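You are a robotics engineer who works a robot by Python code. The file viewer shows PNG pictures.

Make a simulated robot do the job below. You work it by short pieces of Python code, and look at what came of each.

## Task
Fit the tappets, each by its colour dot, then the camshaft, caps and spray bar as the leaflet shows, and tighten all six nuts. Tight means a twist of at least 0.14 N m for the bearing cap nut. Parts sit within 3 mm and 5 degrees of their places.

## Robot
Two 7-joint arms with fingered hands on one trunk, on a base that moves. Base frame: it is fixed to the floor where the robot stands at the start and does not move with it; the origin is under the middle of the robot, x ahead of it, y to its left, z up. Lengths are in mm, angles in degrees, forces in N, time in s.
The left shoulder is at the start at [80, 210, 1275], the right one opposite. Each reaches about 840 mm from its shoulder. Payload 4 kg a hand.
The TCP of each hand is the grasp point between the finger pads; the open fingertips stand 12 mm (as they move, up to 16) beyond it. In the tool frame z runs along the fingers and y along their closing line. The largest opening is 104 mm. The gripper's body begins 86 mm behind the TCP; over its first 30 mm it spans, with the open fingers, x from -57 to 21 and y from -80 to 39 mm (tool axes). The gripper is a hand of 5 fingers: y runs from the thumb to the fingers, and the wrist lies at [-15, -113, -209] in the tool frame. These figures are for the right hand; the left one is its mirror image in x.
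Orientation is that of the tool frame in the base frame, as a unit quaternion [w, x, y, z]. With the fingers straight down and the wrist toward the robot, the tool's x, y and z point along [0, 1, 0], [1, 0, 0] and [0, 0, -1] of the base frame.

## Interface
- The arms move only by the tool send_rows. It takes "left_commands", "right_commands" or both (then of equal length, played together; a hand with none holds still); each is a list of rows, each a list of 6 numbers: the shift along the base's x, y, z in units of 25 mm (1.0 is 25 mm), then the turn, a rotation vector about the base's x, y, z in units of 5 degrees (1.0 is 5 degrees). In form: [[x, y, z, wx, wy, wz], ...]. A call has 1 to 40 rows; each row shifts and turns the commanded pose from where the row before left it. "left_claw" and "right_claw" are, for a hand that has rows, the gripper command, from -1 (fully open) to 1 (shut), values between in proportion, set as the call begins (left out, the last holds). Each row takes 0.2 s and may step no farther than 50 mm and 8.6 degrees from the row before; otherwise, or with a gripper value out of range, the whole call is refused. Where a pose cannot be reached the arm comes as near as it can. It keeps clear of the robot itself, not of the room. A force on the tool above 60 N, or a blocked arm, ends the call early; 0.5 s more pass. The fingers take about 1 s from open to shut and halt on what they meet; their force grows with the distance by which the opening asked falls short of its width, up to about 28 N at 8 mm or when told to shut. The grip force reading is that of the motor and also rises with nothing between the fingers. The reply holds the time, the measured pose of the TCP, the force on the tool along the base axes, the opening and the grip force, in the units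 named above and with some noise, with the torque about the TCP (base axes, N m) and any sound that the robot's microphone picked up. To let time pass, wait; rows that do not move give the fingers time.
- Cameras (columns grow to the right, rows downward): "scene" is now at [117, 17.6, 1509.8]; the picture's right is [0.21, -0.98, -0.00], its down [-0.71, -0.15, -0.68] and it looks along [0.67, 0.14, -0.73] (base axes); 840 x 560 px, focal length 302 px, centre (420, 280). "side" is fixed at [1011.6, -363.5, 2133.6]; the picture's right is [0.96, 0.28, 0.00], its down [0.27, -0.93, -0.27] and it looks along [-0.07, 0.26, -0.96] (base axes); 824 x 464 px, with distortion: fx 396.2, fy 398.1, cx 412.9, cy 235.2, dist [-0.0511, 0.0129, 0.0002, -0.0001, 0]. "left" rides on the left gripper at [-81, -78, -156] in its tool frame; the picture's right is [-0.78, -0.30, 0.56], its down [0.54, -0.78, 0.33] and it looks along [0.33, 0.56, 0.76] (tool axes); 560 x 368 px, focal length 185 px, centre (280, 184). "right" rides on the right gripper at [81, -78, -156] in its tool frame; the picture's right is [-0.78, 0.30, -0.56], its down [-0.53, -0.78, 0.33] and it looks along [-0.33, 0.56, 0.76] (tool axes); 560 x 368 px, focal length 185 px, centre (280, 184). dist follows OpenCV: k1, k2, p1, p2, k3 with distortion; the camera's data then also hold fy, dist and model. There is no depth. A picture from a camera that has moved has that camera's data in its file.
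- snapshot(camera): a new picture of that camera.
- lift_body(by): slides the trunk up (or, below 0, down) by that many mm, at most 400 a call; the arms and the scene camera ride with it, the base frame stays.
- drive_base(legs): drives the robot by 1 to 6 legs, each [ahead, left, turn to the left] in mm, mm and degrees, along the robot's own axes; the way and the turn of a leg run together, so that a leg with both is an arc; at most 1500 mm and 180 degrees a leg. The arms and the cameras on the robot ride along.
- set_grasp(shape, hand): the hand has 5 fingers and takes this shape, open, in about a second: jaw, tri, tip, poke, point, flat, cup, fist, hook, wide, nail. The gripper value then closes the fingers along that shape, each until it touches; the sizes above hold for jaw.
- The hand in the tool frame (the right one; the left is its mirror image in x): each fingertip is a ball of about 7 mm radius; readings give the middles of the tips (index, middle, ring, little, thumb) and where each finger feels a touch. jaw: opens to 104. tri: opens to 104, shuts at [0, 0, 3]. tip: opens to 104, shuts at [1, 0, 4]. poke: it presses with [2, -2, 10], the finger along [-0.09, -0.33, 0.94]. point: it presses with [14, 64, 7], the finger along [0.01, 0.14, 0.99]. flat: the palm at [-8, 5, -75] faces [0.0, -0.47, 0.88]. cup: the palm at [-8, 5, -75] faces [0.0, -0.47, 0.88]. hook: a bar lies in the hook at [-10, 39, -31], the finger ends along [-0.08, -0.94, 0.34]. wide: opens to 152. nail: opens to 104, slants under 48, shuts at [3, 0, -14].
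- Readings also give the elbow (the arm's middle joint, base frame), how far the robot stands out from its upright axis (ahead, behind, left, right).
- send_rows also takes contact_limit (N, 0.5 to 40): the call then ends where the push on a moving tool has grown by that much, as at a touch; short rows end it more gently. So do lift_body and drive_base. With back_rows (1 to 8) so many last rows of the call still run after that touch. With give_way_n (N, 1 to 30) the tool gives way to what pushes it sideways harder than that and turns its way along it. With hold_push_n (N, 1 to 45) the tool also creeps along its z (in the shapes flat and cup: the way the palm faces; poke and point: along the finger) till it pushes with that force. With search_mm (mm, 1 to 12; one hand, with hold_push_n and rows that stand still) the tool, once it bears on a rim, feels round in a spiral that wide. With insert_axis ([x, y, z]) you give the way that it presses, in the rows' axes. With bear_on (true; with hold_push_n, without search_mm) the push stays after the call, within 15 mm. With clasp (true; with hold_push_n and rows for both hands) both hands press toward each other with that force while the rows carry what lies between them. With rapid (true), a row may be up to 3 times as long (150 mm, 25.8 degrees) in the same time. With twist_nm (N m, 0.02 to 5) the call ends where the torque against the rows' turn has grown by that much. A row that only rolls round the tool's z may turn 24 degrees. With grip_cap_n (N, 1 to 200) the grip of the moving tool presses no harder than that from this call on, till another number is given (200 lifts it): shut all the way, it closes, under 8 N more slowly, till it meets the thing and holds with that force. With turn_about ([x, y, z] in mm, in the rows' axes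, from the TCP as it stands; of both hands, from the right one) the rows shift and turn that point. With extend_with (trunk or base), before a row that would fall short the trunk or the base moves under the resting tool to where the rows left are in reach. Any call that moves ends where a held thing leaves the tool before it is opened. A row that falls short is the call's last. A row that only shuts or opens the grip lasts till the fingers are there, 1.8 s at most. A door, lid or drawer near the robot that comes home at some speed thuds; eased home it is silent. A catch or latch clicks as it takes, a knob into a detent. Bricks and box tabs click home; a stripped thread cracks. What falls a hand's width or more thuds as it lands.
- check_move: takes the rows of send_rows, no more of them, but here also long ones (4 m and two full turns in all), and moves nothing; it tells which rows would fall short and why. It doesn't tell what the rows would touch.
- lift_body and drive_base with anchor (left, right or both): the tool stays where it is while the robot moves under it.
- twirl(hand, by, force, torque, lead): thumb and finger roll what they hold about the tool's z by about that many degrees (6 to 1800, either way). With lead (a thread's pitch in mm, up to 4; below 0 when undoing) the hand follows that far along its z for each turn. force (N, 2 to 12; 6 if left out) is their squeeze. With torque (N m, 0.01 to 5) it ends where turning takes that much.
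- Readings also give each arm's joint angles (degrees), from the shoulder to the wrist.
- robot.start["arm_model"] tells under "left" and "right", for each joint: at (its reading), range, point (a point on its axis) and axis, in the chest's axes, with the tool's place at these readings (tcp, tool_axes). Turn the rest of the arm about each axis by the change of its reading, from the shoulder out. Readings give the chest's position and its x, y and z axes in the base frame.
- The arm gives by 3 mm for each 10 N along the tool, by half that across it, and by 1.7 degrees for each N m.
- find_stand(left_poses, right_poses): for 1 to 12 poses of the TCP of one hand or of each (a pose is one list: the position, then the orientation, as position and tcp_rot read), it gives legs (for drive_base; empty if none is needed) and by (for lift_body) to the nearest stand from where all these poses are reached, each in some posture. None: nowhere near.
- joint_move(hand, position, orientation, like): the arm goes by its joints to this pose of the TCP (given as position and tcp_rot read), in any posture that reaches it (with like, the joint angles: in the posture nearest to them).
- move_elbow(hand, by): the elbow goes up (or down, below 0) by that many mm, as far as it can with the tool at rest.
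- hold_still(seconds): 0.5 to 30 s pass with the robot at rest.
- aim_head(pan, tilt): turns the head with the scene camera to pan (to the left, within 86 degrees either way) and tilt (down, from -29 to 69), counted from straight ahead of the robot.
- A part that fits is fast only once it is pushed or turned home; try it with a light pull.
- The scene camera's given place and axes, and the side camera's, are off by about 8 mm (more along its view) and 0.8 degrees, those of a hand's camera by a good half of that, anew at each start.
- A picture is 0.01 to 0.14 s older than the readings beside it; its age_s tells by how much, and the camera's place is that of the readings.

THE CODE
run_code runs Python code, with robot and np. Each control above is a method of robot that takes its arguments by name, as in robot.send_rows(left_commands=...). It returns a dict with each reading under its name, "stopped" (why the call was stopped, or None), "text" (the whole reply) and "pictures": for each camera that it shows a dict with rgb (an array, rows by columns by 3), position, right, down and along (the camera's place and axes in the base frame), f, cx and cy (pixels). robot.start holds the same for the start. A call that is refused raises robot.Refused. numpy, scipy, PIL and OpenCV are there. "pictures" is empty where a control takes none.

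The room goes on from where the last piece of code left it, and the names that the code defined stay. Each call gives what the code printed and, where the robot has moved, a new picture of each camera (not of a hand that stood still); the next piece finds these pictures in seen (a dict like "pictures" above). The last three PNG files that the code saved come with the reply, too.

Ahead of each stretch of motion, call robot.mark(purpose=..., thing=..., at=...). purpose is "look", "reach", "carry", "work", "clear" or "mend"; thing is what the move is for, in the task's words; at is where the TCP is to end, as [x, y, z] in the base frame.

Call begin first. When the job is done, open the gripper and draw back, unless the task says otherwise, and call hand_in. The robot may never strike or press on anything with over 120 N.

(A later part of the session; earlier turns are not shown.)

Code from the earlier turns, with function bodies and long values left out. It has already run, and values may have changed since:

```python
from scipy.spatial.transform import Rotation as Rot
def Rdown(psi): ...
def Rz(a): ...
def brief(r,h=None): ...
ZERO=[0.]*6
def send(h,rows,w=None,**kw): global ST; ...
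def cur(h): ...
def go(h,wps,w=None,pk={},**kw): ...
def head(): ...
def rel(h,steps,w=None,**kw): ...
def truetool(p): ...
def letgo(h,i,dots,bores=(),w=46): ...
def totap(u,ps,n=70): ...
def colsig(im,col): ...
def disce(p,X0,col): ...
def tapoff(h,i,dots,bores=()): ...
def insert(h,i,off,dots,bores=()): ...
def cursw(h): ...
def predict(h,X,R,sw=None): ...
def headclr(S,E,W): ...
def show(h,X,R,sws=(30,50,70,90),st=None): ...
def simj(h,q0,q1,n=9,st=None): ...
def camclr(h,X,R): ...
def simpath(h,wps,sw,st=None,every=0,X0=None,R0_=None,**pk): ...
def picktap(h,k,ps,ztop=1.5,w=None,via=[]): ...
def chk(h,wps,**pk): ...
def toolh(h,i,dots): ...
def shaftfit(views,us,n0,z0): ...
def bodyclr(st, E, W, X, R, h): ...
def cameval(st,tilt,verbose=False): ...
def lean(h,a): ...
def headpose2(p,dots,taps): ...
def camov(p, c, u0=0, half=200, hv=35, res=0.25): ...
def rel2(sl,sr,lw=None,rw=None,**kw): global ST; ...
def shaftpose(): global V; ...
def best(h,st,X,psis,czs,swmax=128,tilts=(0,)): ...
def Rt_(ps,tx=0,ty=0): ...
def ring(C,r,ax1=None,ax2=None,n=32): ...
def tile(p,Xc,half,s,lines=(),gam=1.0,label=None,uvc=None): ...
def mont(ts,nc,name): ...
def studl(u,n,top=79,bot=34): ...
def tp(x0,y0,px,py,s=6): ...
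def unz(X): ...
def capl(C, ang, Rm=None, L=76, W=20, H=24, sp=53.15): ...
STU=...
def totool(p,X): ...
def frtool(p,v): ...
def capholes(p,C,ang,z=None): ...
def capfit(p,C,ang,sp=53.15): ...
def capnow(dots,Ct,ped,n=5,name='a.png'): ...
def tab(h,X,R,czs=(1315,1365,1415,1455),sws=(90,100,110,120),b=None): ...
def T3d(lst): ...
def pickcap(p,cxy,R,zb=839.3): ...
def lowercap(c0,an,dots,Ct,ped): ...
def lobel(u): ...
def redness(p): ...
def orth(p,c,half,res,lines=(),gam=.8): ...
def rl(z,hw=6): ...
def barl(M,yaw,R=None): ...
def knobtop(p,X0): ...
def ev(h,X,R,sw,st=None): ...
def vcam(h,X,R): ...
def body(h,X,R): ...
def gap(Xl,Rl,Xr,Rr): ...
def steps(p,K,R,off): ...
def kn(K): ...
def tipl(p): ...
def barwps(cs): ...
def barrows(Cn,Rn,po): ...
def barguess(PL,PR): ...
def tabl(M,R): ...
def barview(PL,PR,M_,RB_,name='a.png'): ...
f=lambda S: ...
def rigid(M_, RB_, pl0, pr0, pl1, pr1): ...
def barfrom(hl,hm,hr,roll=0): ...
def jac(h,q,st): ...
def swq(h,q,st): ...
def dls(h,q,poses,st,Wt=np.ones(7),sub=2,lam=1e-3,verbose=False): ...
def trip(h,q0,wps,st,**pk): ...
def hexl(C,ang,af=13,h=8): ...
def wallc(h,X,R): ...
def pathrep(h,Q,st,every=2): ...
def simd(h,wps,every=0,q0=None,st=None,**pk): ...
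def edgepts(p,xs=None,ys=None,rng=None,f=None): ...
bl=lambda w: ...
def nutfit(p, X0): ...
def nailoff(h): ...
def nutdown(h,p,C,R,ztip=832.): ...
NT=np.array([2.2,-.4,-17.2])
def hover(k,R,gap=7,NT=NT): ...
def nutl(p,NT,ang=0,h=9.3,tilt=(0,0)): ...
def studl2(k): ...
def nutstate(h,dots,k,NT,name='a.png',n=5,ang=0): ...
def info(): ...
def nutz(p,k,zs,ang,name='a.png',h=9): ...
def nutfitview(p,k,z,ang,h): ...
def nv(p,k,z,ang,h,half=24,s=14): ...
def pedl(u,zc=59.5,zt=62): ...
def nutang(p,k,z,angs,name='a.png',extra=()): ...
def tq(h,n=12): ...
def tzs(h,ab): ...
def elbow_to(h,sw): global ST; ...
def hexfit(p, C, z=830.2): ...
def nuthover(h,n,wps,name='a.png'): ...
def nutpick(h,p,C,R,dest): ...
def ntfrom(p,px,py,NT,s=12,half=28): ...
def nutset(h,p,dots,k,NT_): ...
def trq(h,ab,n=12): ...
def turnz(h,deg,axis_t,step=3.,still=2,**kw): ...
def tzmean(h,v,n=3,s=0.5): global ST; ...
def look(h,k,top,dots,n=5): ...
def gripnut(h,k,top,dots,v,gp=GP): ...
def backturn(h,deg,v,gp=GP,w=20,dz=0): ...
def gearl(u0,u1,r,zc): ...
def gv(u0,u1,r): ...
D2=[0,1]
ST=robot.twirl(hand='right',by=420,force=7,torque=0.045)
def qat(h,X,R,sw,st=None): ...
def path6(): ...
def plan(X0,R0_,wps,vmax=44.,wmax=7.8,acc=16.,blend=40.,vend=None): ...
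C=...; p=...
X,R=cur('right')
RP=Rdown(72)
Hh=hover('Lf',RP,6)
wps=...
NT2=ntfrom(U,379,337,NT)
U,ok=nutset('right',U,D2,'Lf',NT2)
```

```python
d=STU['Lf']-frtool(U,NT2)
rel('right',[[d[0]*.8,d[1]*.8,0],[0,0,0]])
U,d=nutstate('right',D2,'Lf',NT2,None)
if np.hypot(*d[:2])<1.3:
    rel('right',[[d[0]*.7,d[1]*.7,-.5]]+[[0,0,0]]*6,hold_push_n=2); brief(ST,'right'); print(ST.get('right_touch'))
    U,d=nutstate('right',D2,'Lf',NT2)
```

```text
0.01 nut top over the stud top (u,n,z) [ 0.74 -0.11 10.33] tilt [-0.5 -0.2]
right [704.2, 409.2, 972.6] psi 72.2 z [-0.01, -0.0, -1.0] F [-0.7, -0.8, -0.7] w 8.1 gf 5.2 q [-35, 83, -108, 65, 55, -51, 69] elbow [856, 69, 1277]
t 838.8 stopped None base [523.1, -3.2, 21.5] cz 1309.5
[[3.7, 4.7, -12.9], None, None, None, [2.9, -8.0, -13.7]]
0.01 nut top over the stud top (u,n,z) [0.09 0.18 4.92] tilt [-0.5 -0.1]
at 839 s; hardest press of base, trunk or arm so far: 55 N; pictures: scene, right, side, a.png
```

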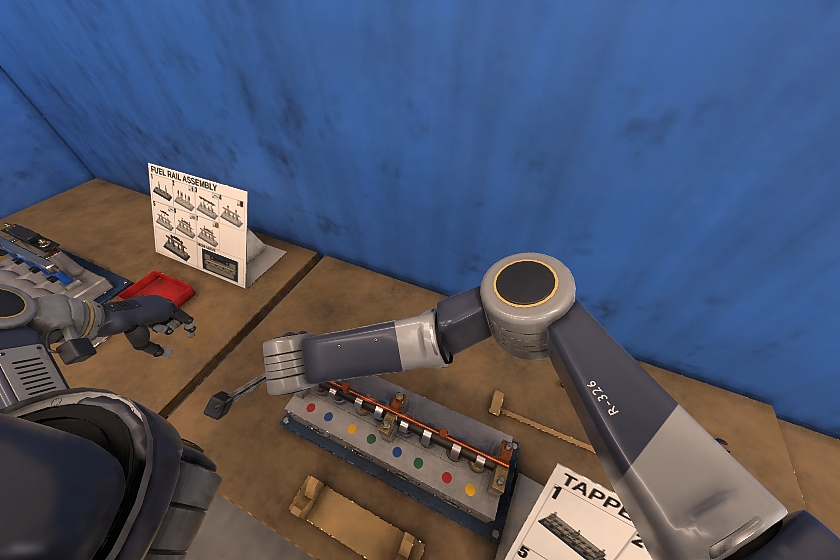

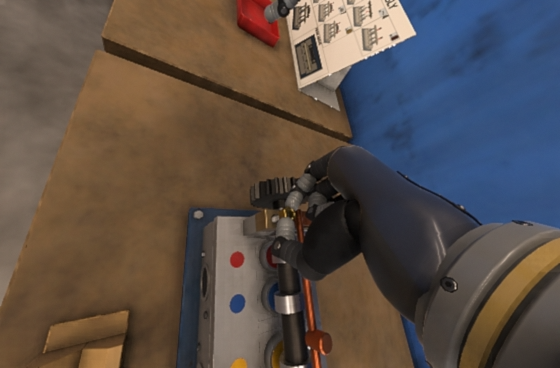

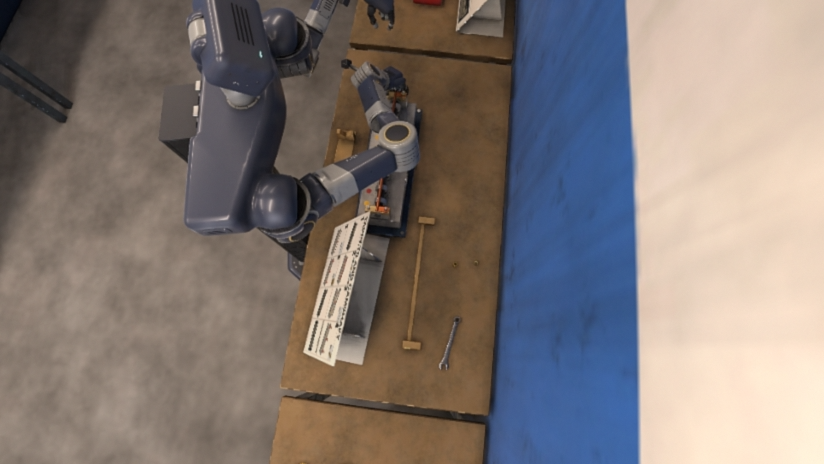

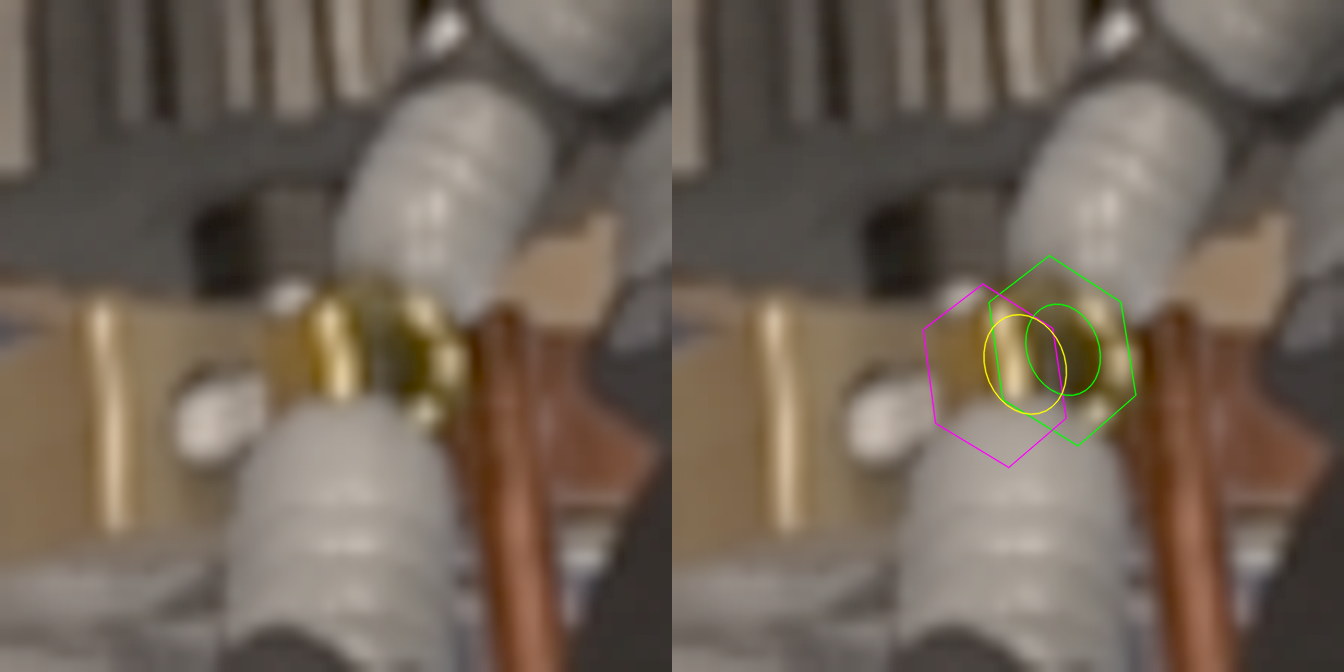

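```python
robot.mark(purpose='work',thing='bearing cap nut',at=[float(x) for x in cur('right')[0]-[0,0,15]])
rel('right',[[0,0,-2.2]]*4+[[0,0,0]]*2,hold_push_n=2); brief(ST,'right'); print(ST.get('right_touch'))
U,d=nutstate('right',D2,'Lf',NT2)
```

```text
right [703.6, 409.7, 967.5] psi 72.2 z [-0.007, 0.005, -1.0] F [-0.4, -1.3, 4.1] w 8.4 gf 5.0 q [-35, 82, -108, 65, 54, -51, 69] elbow [852, 67, 1275]
t 840.2 stopped None base [523.1, -3.2, 21.5] cz 1309.4
[[2.2, 5.3, -12.1], None, None, None, [3.3, -8.3, -14.6]]
0.01 nut top over the stud top (u,n,z) [ 0.58 -0.16 -0.36] tilt [-0.3  0.2]
at 840 s; hardest press of base, trunk or arm so far: 55 N; pictures: scene, right, side, a.png
```

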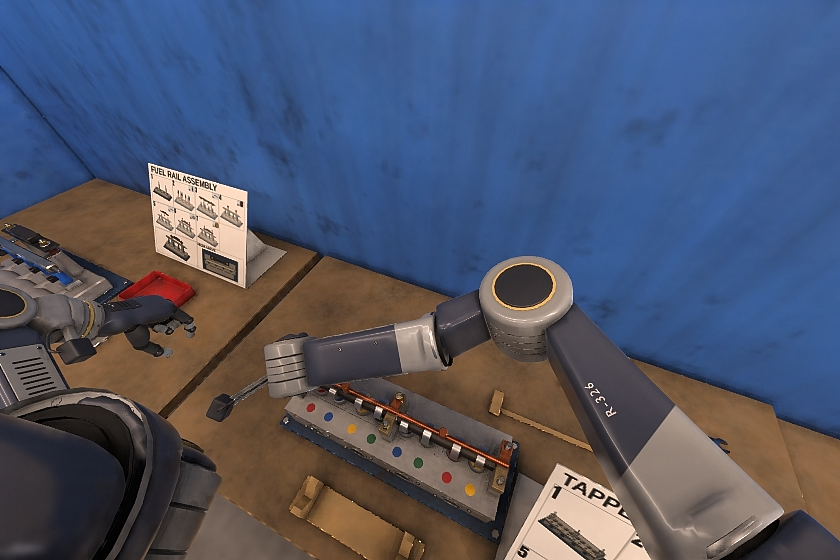

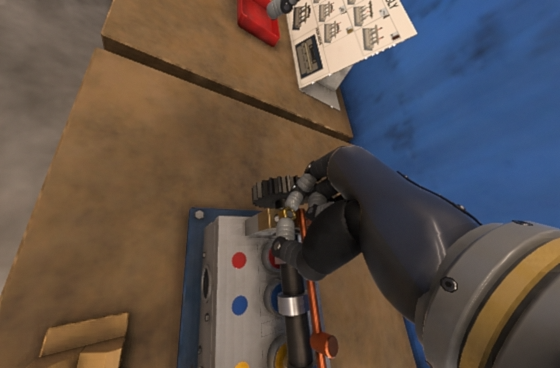

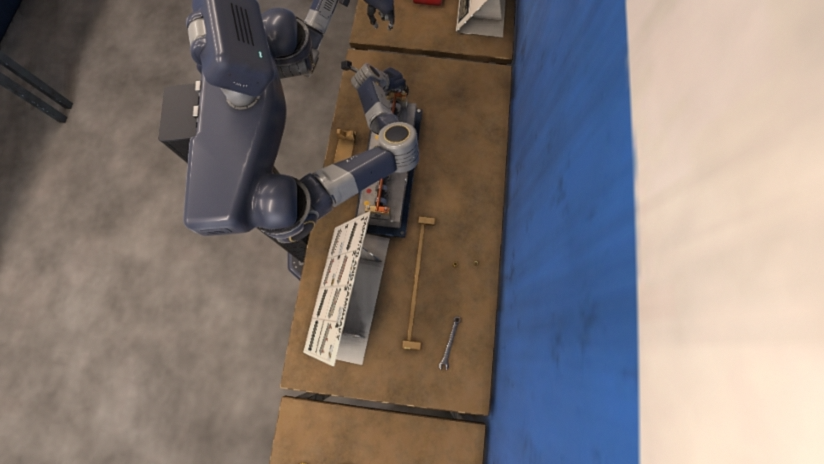

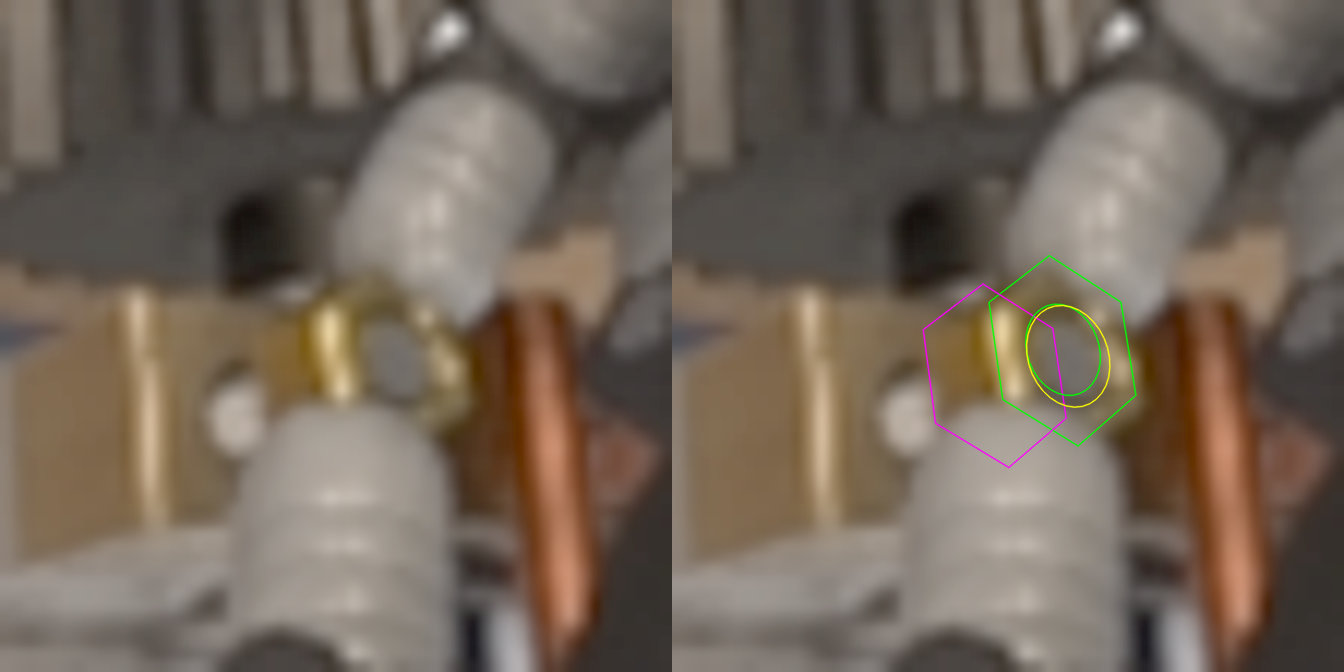

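```python
Xt,Rt=truetool(U); R1=Rt_(76,-9); 
def moveto(h,p,Xw,pt,R1,n=3,w=None,pre=0):
    # put tool point pt on the world point Xw (vision frame), orientation R1
    Xt,Rt=truetool(p); X,R=cur(h); Xg=np.array(Xw)-R1@np.array(pt); d=Xg-Xt; dr=np.degrees(Rot.from_matrix(R1@Rt.T).as_rotvec())
    n=max(n,int(np.ceil(np.linalg.norm(dr)/6)))
    rel(h,[[0,0,0]]*pre+[[*(d/n),*(dr/n)]]*n,w=w); brief(ST,h); print(ST.get(h+'_touch'))
moveto('right',U,STU['Lf']+[0,0,-4.0],[2.4,-1.0,-17.0],R1,w=18,pre=1)
p,v=look('right','Lf',-5,D2)
mont([tile(p,STU['Lf']-[0,0,8],22,14,L,.6) for L in ([],hexl(STU['Lf']+[0,0,-5],72,13,9.5)+studl2('Lf'))],2,'a.png')
```

```text
right [703.7, 410.9, 963.3] psi 75.9 z [0.034, 0.146, -0.989] F [-0.4, -0.1, 0.0] w 17.2 gf 0.0 q [-32, 80, -110, 71, 37, -47, 79] elbow [866, 60, 1268]
t 842.8 stopped None base [523.1, -3.2, 21.5] cz 1309.4
None
fit 0.0 nut top in tool [  3.06  -1.27 -17.  ]
at 843 s; hardest press of base, trunk or arm so far: 55 N; pictures: scene, right, side, a.png
```

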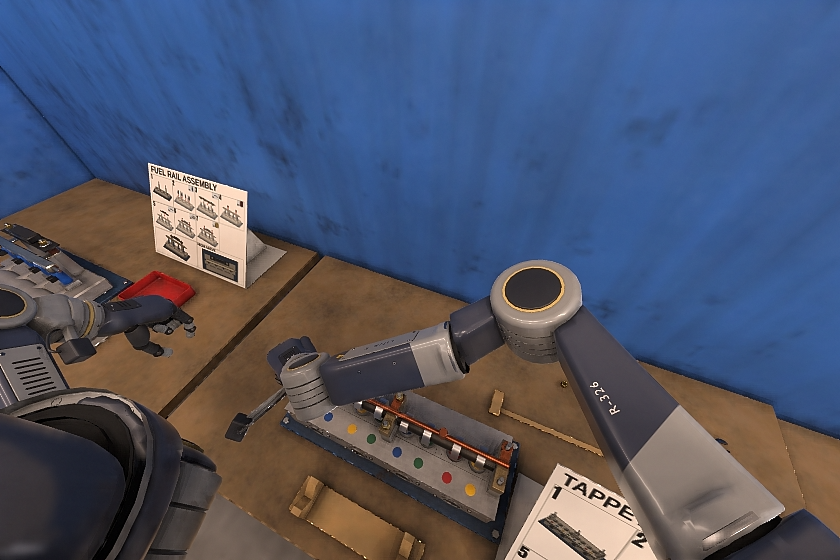

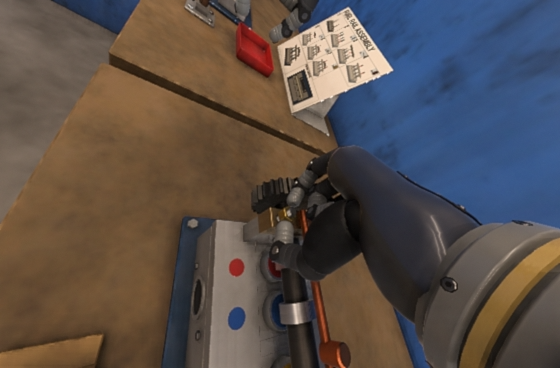

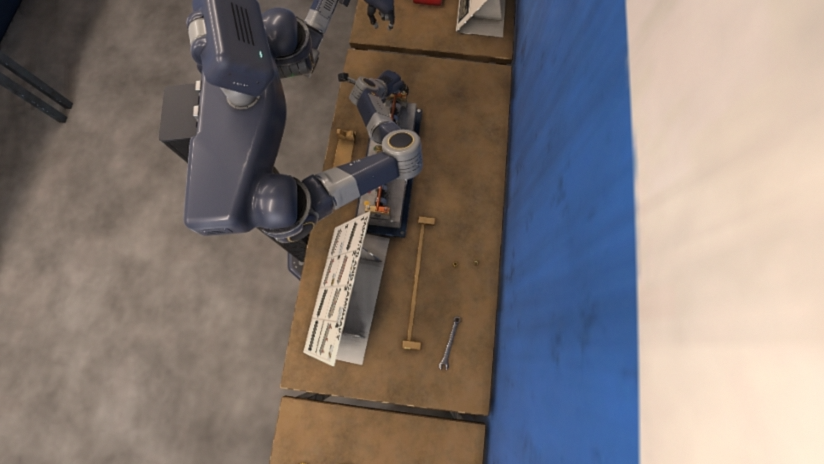

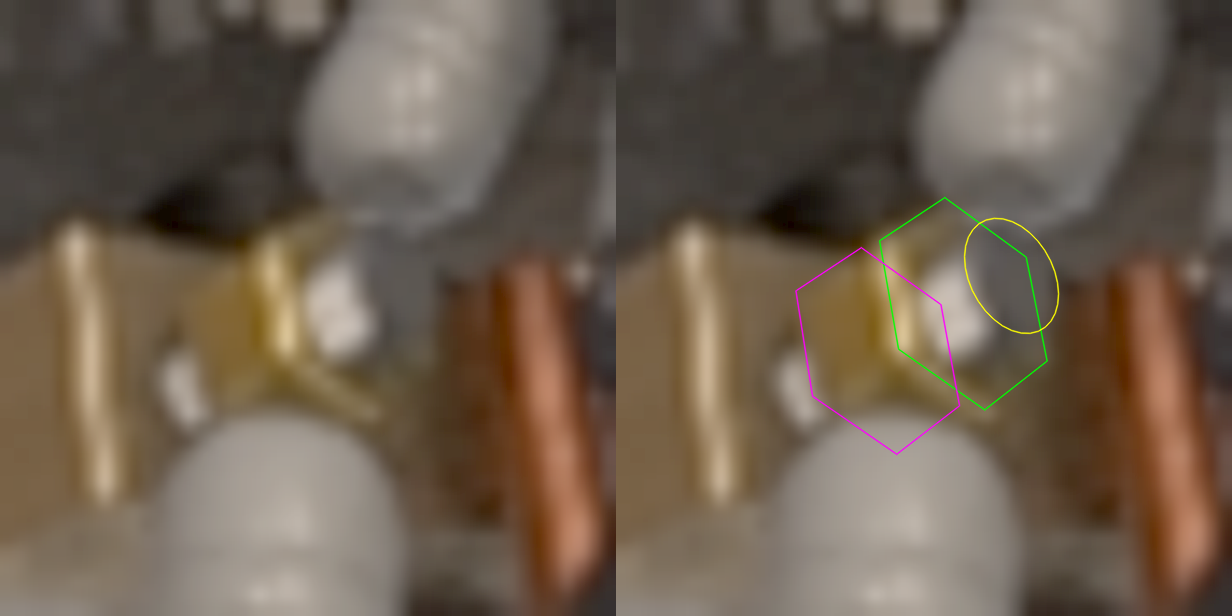

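```python
robot.mark(purpose='work',thing='bearing cap nut',at=[float(x) for x in cur('right')[0]-[0,0,4]])
ST=robot.twirl(hand='right',by=1150,force=8,torque=0.03,lead=1.25); brief(ST,'right'); print(info())
p,v=look('right','Lf',-9.7,D2)
mont([tile(p,STU['Lf']-[0,0,10],22,14,L,.6) for L in ([],hexl(STU['Lf']+[0,0,-9.7],72,13,9.5)+studl2('Lf'))],2,'b.png')
ts=nutang(p,'Lf',-9.7,[0,12,24,36,48])
```

```text
right [705.0, 410.6, 962.9] psi 75.9 z [0.034, 0.146, -0.989] F [-1.4, -1.3, 0.7] w 17.1 gf 0.1 q [-32, 80, -110, 71, 37, -47, 80] elbow [866, 58, 1265]
t 861.7 stopped the twist at the wrist rose to the torque asked for base [523.1, -3.2, 21.5] cz 1309.4
['fingers rolled: 300.0', 'strokes: 8', 'stopped: the twist at the wrist rose to the torque asked for']
fit 0.0 nut top in tool [  2.34  -1.55 -12.98]
at 862 s; hardest press of base, trunk or arm so far: 55 N; pictures: scene, side, b.png, a.png
```

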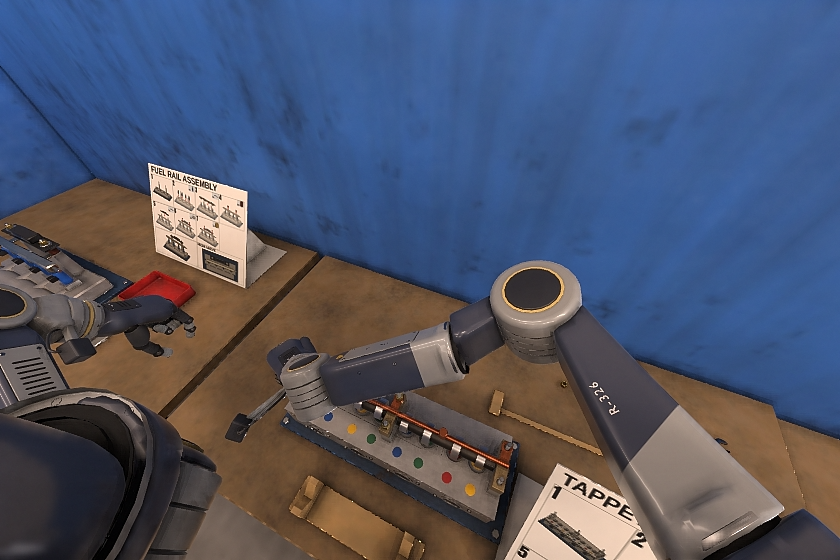

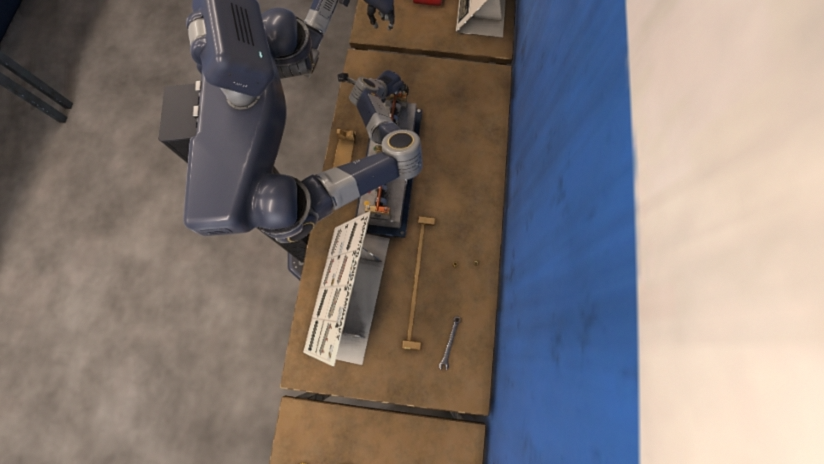

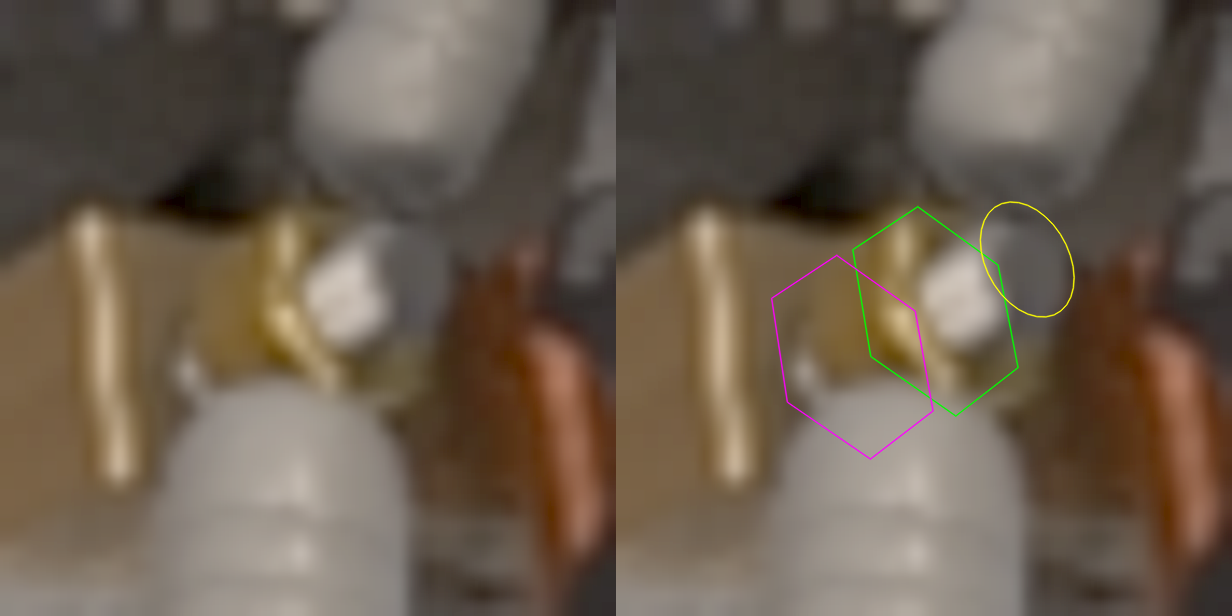

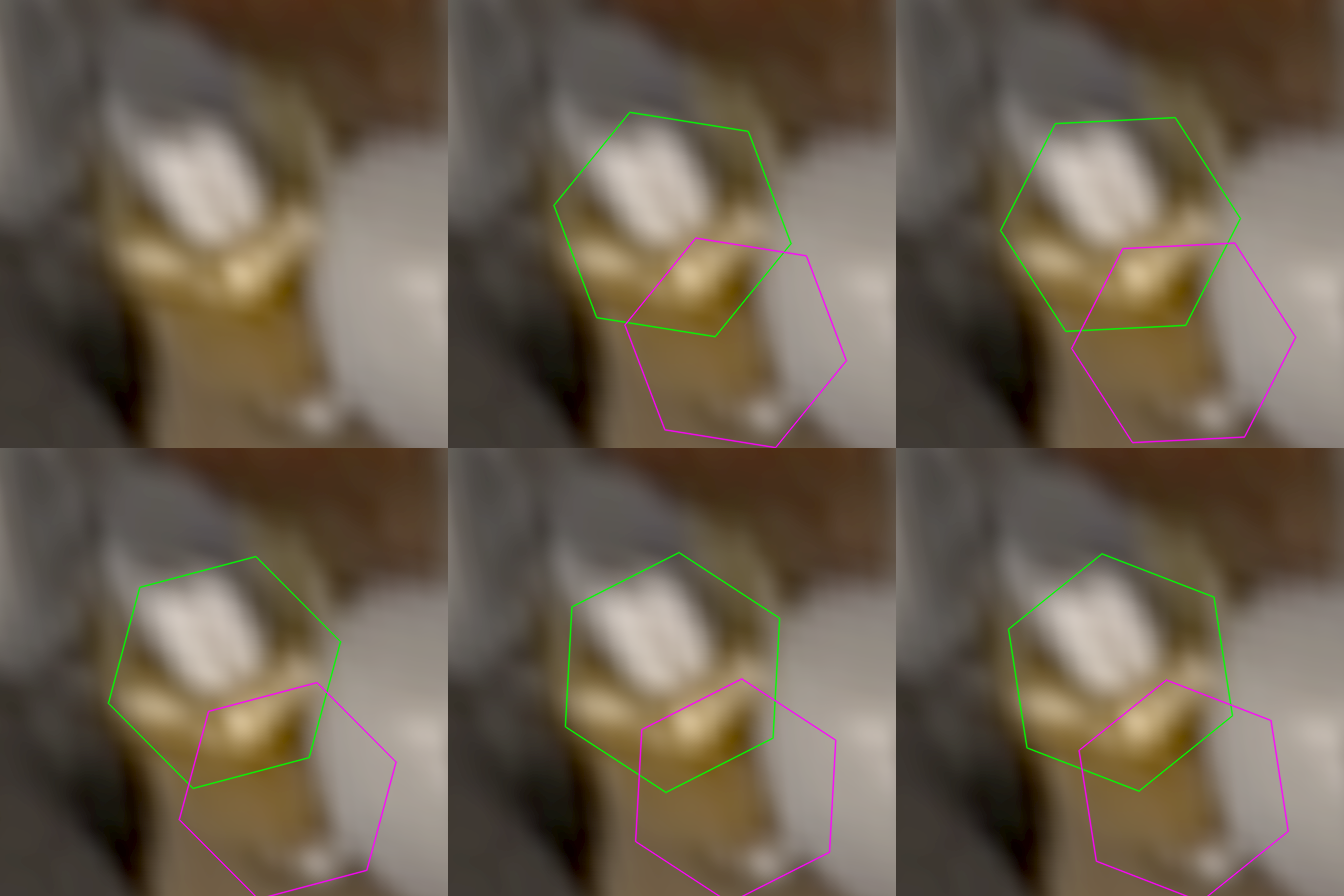

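```python
ST=robot.twirl(hand='right',by=900,force=7,lead=1.25); brief(ST,'right'); print(info())
p,v=look('right','Lf',-9.7,D2)
mont([tile(p,STU['Lf']-[0,0,10],22,14,L,.6) for L in ([],hexl(STU['Lf']+[0,0,-9.7],72,13,9.5)+studl2('Lf'))],2,'b.png')
ts=nutang(p,'Lf',-9.7,[0,12,24,36,48])
```

```text
right [705.2, 411.1, 962.5] psi 75.9 z [0.034, 0.144, -0.989] F [-0.5, 0.0, -0.2] w 18.1 gf 0.0 q [-32, 80, -110, 71, 37, -47, 79] elbow [866, 57, 1261]
t 922.9 stopped None base [523.1, -3.2, 21.5] cz 1309.5
['fingers rolled: 898.0', 'strokes: 30']
fit 0.01 nut top in tool [  2.34  -1.98 -13.42]
at 923 s; hardest press of base, trunk or arm so far: 55 N; pictures: scene, side, b.png, a.png
```

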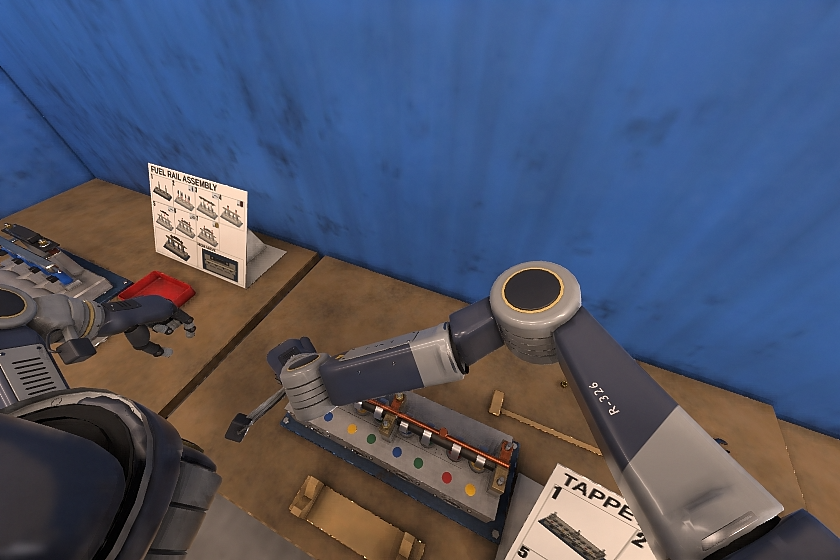

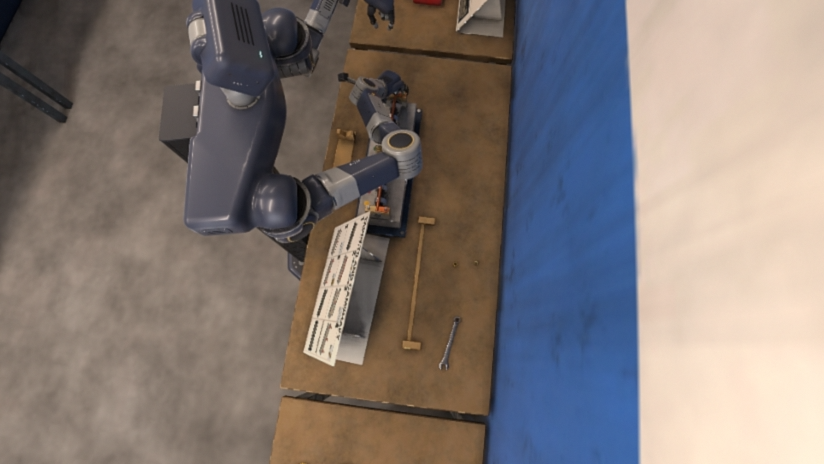

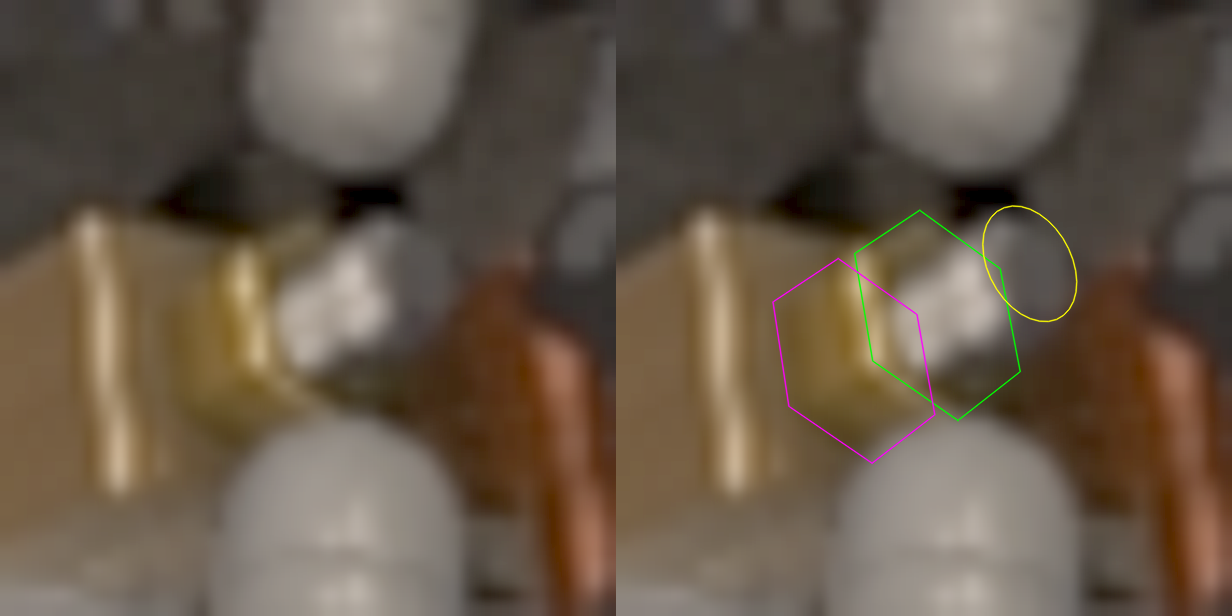

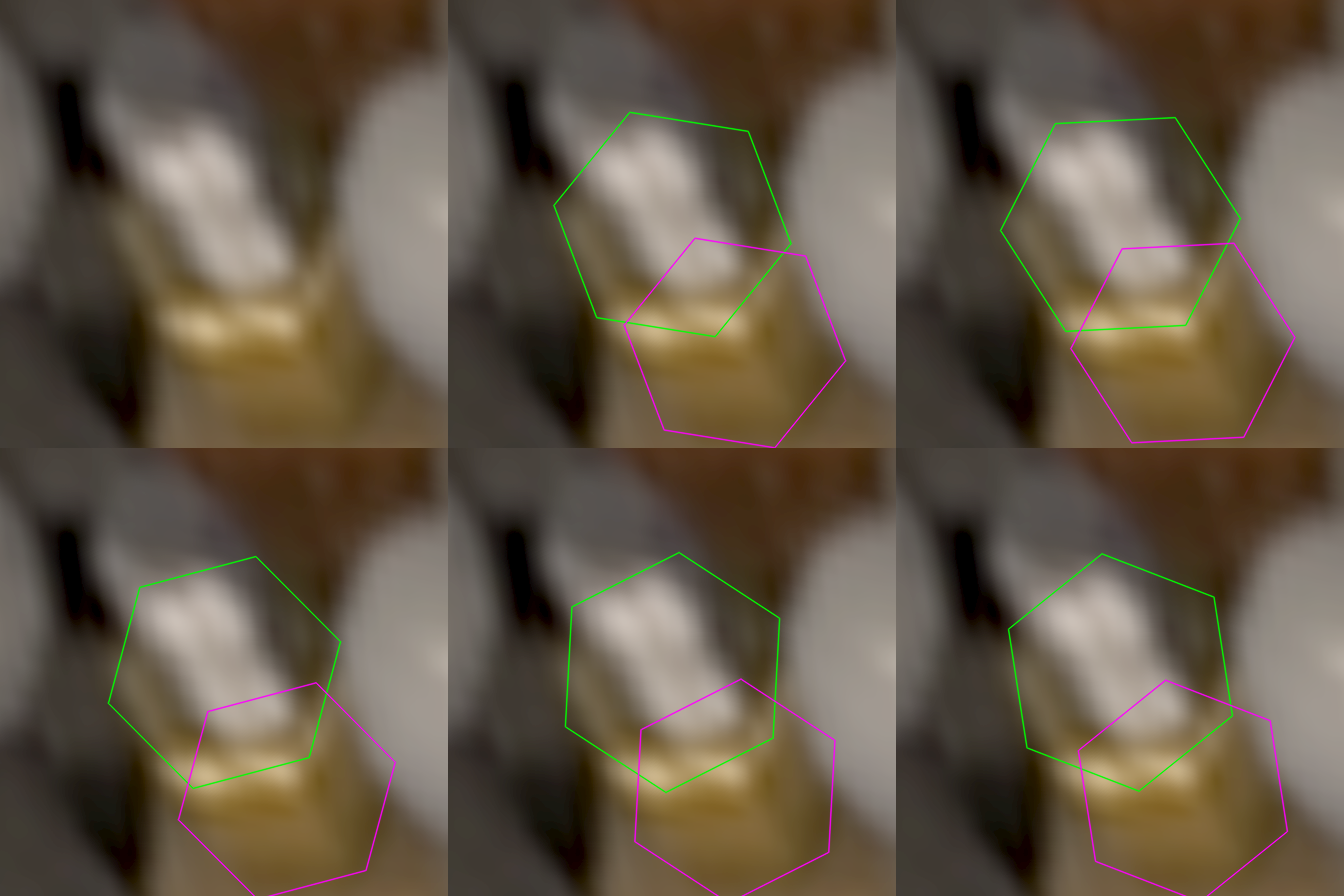

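```python
X,R=cur('right')
robot.mark(purpose='work',thing='bearing cap nut',at=[float(x) for x in X-[0,0,3]])
moveto('right',p,STU['Lf']+[0,0,-9.8],[1.1,-2.0,-16.3],Rt_(73,-9),n=2); print(ST['right_wrist_torque'])
p,v=look('right','Lf',-9.8,D2)
if ST['right_force'][2]<2.5:
    send('right',[ZERO]*4,w=0,grip_cap_n=200); brief(ST,'right'); print([ST['right_fingertips'][i] for i in (0,4)],ST.get('right_touch'),ST['right_wrist_torque'])
    p,v=look('right','Lf',-9.8,D2)
mont([tile(p,STU['Lf']-[0,0,10],40,8,L,.6) for L in ([],hexl(STU['Lf']+[0,0,-9.7],69,13,9.5)+studl2('Lf'))],2,'b.png')
```

```text
right [701.3, 412.8, 961.4] psi 73.3 z [0.046, 0.164, -0.985] F [-2.3, -1.1, 4.3] w 20.0 gf 0.0 q [-33, 80, -111, 71, 35, -49, 84] elbow [862, 59, 1263]
t 923.9 stopped None base [523.1, -3.2, 21.5] cz 1307.7
[[-0.8, 27.9, -11.0], None, None, None, None]
[0.16, -0.08, 0.05]
fit 0.0 nut top in tool [ 1.000e-02 -2.810e+00 -1.387e+01]
at 924 s; hardest press of base, trunk or arm so far: 55 N; pictures: scene, side, b.png
```

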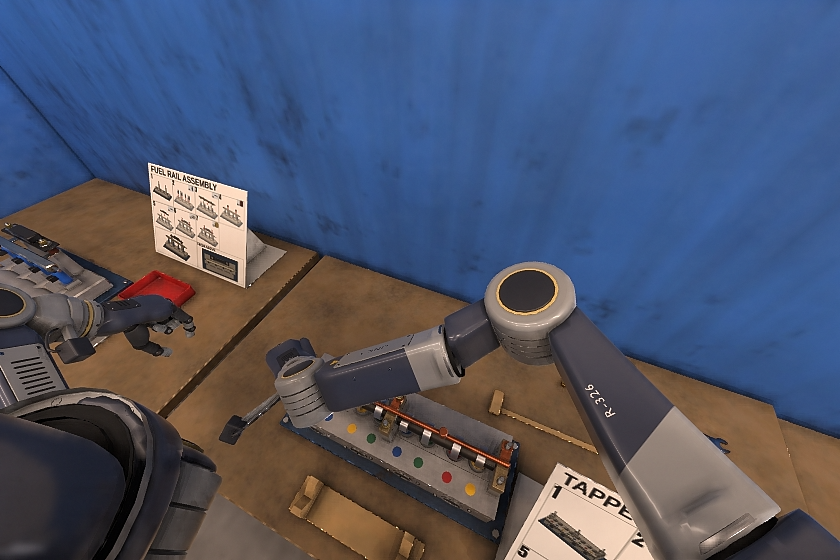

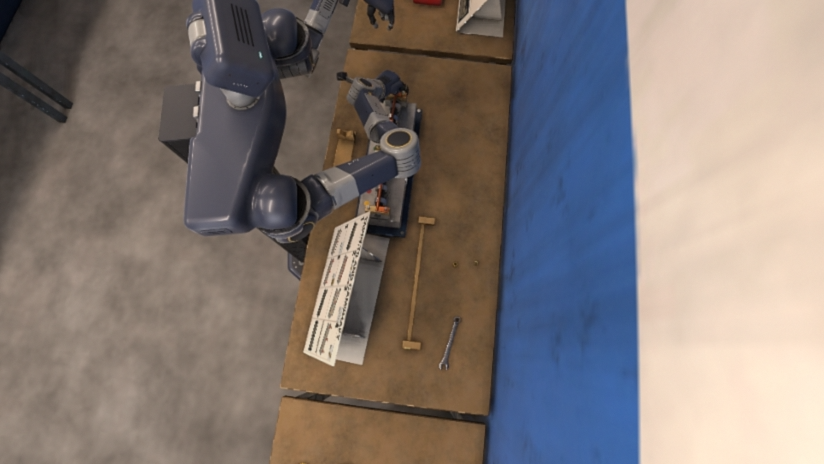

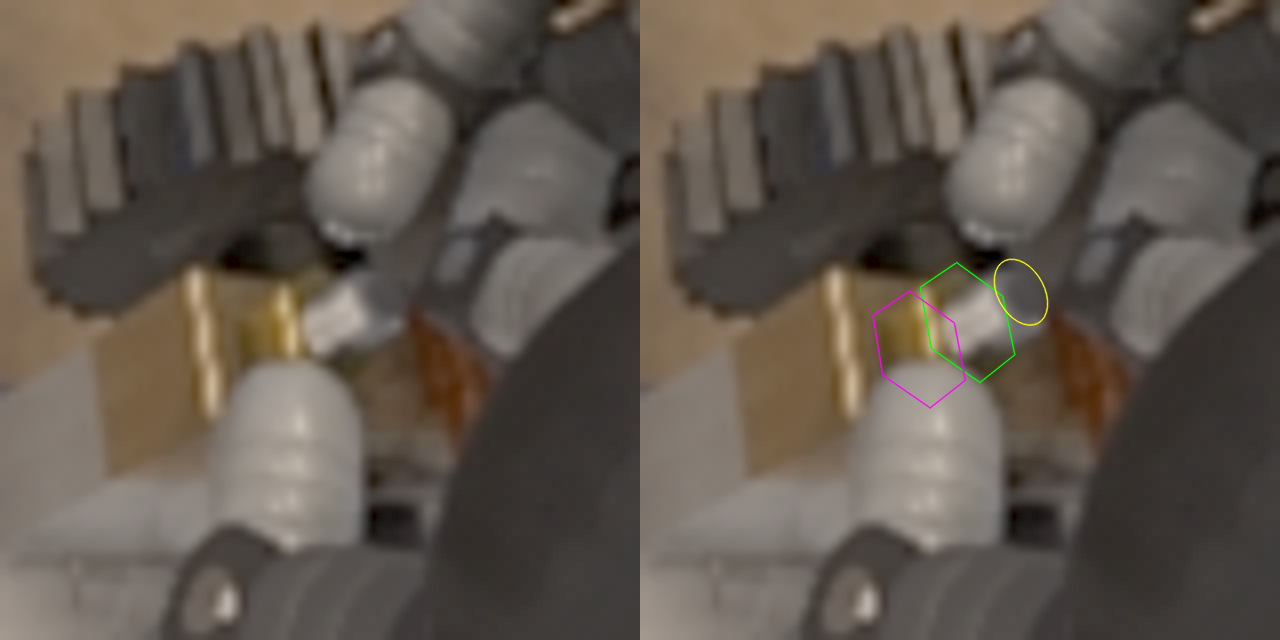

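```python
rel('right',[[0,0,2.1],[0,0,0],[0,0,0],[0,0,0]],w=0,grip_cap_n=200); brief(ST,'right'); print([ST['right_fingertips'][i] for i in (0,4)],ST.get('right_touch'),ST['right_wrist_torque'])
p,v=look('right','Lf',-9.8,D2)
mont([tile(p,STU['Lf']-[0,0,10],40,8,L,.6) for L in ([],hexl(STU['Lf']+[0,0,-9.7],69,13,9.5)+studl2('Lf'))],2,'b.png')
X,R=cur('right'); m,Q=simd('right',[(X,Rz(-50)@R)],2)
```

```text
right [701.2, 412.0, 963.0] psi 73.3 z [0.045, 0.159, -0.986] F [0.0, -3.1, 2.9] w 7.2 gf 28.5 q [-33, 80, -111, 71, 36, -49, 83] elbow [859, 63, 1265]
t 925.2 stopped None base [523.1, -3.2, 21.5] cz 1307.7
[[4.3, 7.5, -13.1], [2.9, -15.0, -15.2]] [[2.1, 3.9, -10.3], None, None, None, [0.1, -10.0, -6.9]] [0.0, 0.02, -0.07]
fit 0.01 nut top in tool [ -0.19  -3.1  -13.08]
0 [700 413 961] tilt 10 sw 101 [ -34   80 -110   71   36  -51   85] [130 297  37  51 125 157 399   8]
2 [700 413 961] tilt 10 sw 99 [ -38   79 -109   68   35  -61   93] [128 315  38  61 135 158 396   8]
4 [700 413 962] tilt 10 sw 98 [ -45   78 -106   62   37  -72  100] [129 343  41  72 146 159 395   8]
6 [701 412 963] tilt 10 sw 96 [ -52   77 -103   52   40  -81  107] [134 374  34  81 156 159 395   8]
8 [701 412 963] tilt 9 sw 95 [ -56   76 -101   45   42  -85  110] [138 388  30  85 159 160 396   7]
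9 [701 412 963] tilt 9 sw 95 [ -57   76 -101   44   42  -85  110] [139 390  30  85 159 160 396   7]
rows 10 min arm,hand,margin,|q6|,head,cam,wall,stud [128 297  30  51 125 157 395   7]
at 925 s; hardest press of base, trunk or arm so far: 55 N; pictures: scene, right, side, b.png
```

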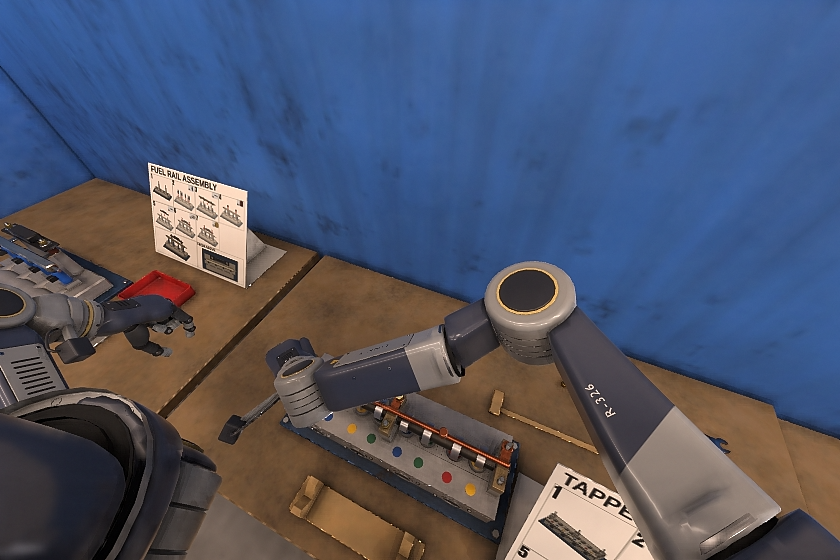

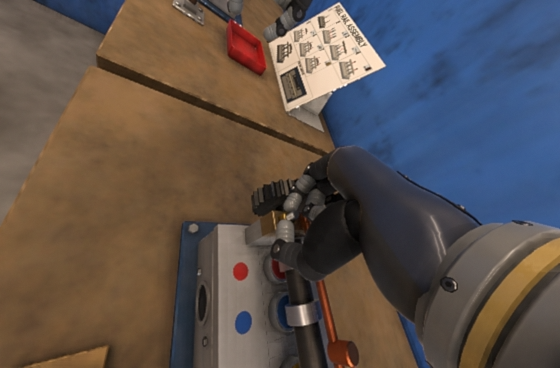

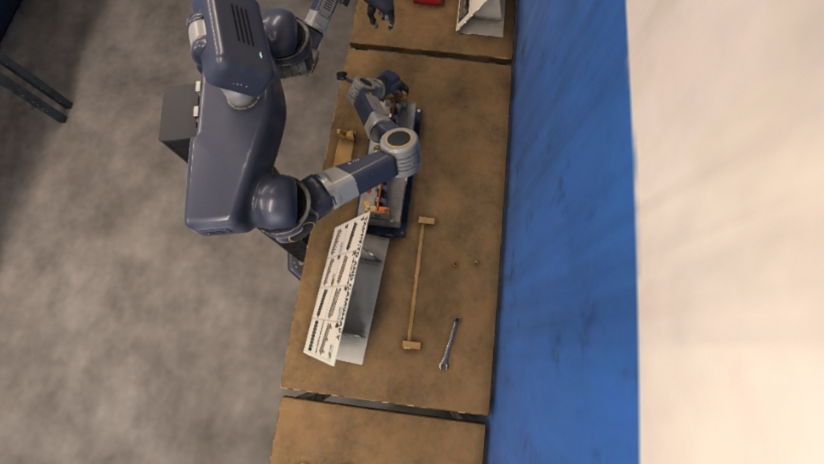

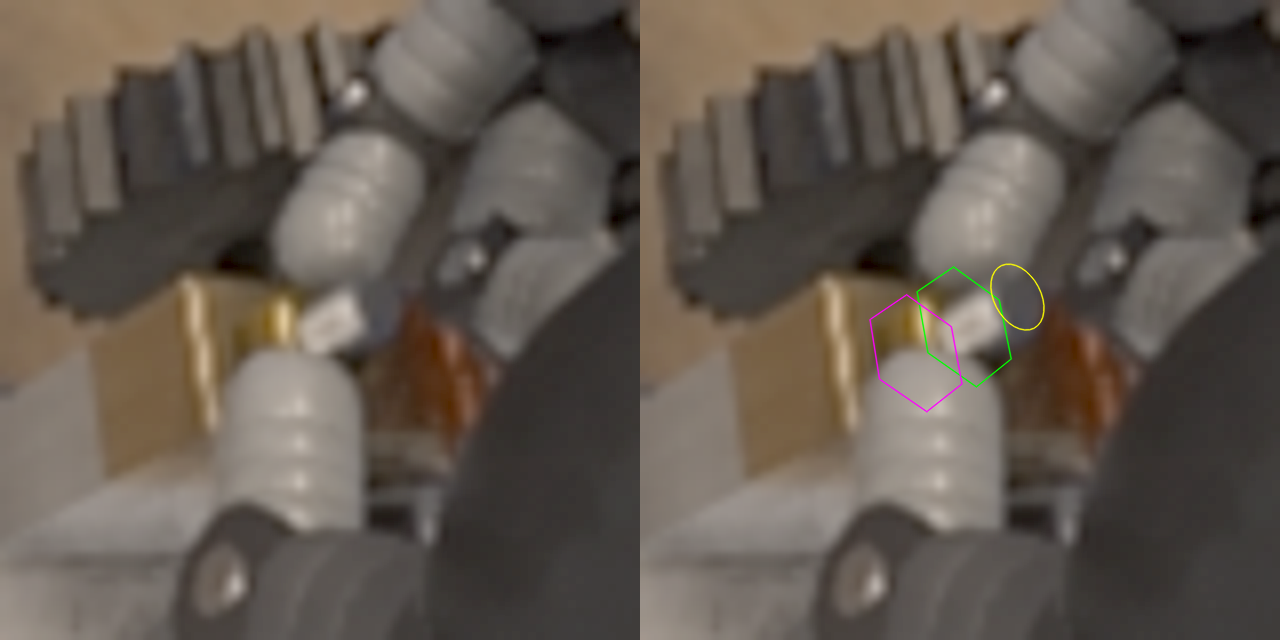

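```python
def turnz(h,deg,v,step=4.,still=0,dz=0,**kw):
    v=np.r_[v,0][:3]
    X,R=cur(h); ab=R@v; n=int(np.ceil(abs(deg)/step))
    send(h,[[0,0,dz/25/n,0,0,deg/n/5]]*n+[ZERO]*still,turn_about=[float(x) for x in ab],**kw); X,R=cur(h); ab=R@v
    t=tzs(h,ab)
    print('psi %.1f'%np.degrees(np.arctan2(R[1,1],R[0,1])),ST[h+'_position'],'Tz',t,ST[h+'_wrist_torque'],ST[h+'_force'],'w',ST[h+'_grip_width'],ST[h+'_gripper_force'],[ST[h+'_fingertips'][i] for i in (0,4)],ST.get(h+'_touch'),ST['stopped'],'sw',round(cursw(h)))
    return t
t=turnz('right',-26,v+[0.5,0,0],twist_nm=0.26)
p,v=look('right','Lf',-9.8,D2)
ts=nutang(p,'Lf',-9.8,[69,62,55,48,41])
```

```text
psi 47.8 [702.5, 413.1, 963.5] Tz 0.103 [-0.04, 0.01, 0.08] [-3.9, 2.4, 3.8] w 3.9 28.1 [[3.6, 9.7, -11.5], [0.6, -13.7, -14.5]] [[0.1, 4.1, -7.2], None, None, None, [-0.3, -9.4, -7.2]] None sw 96
fit 0.0 nut top in tool [ -0.99  -2.44 -12.42]
at 927 s; hardest press of base, trunk or arm so far: 55 N; pictures: scene, right, side, a.png
```

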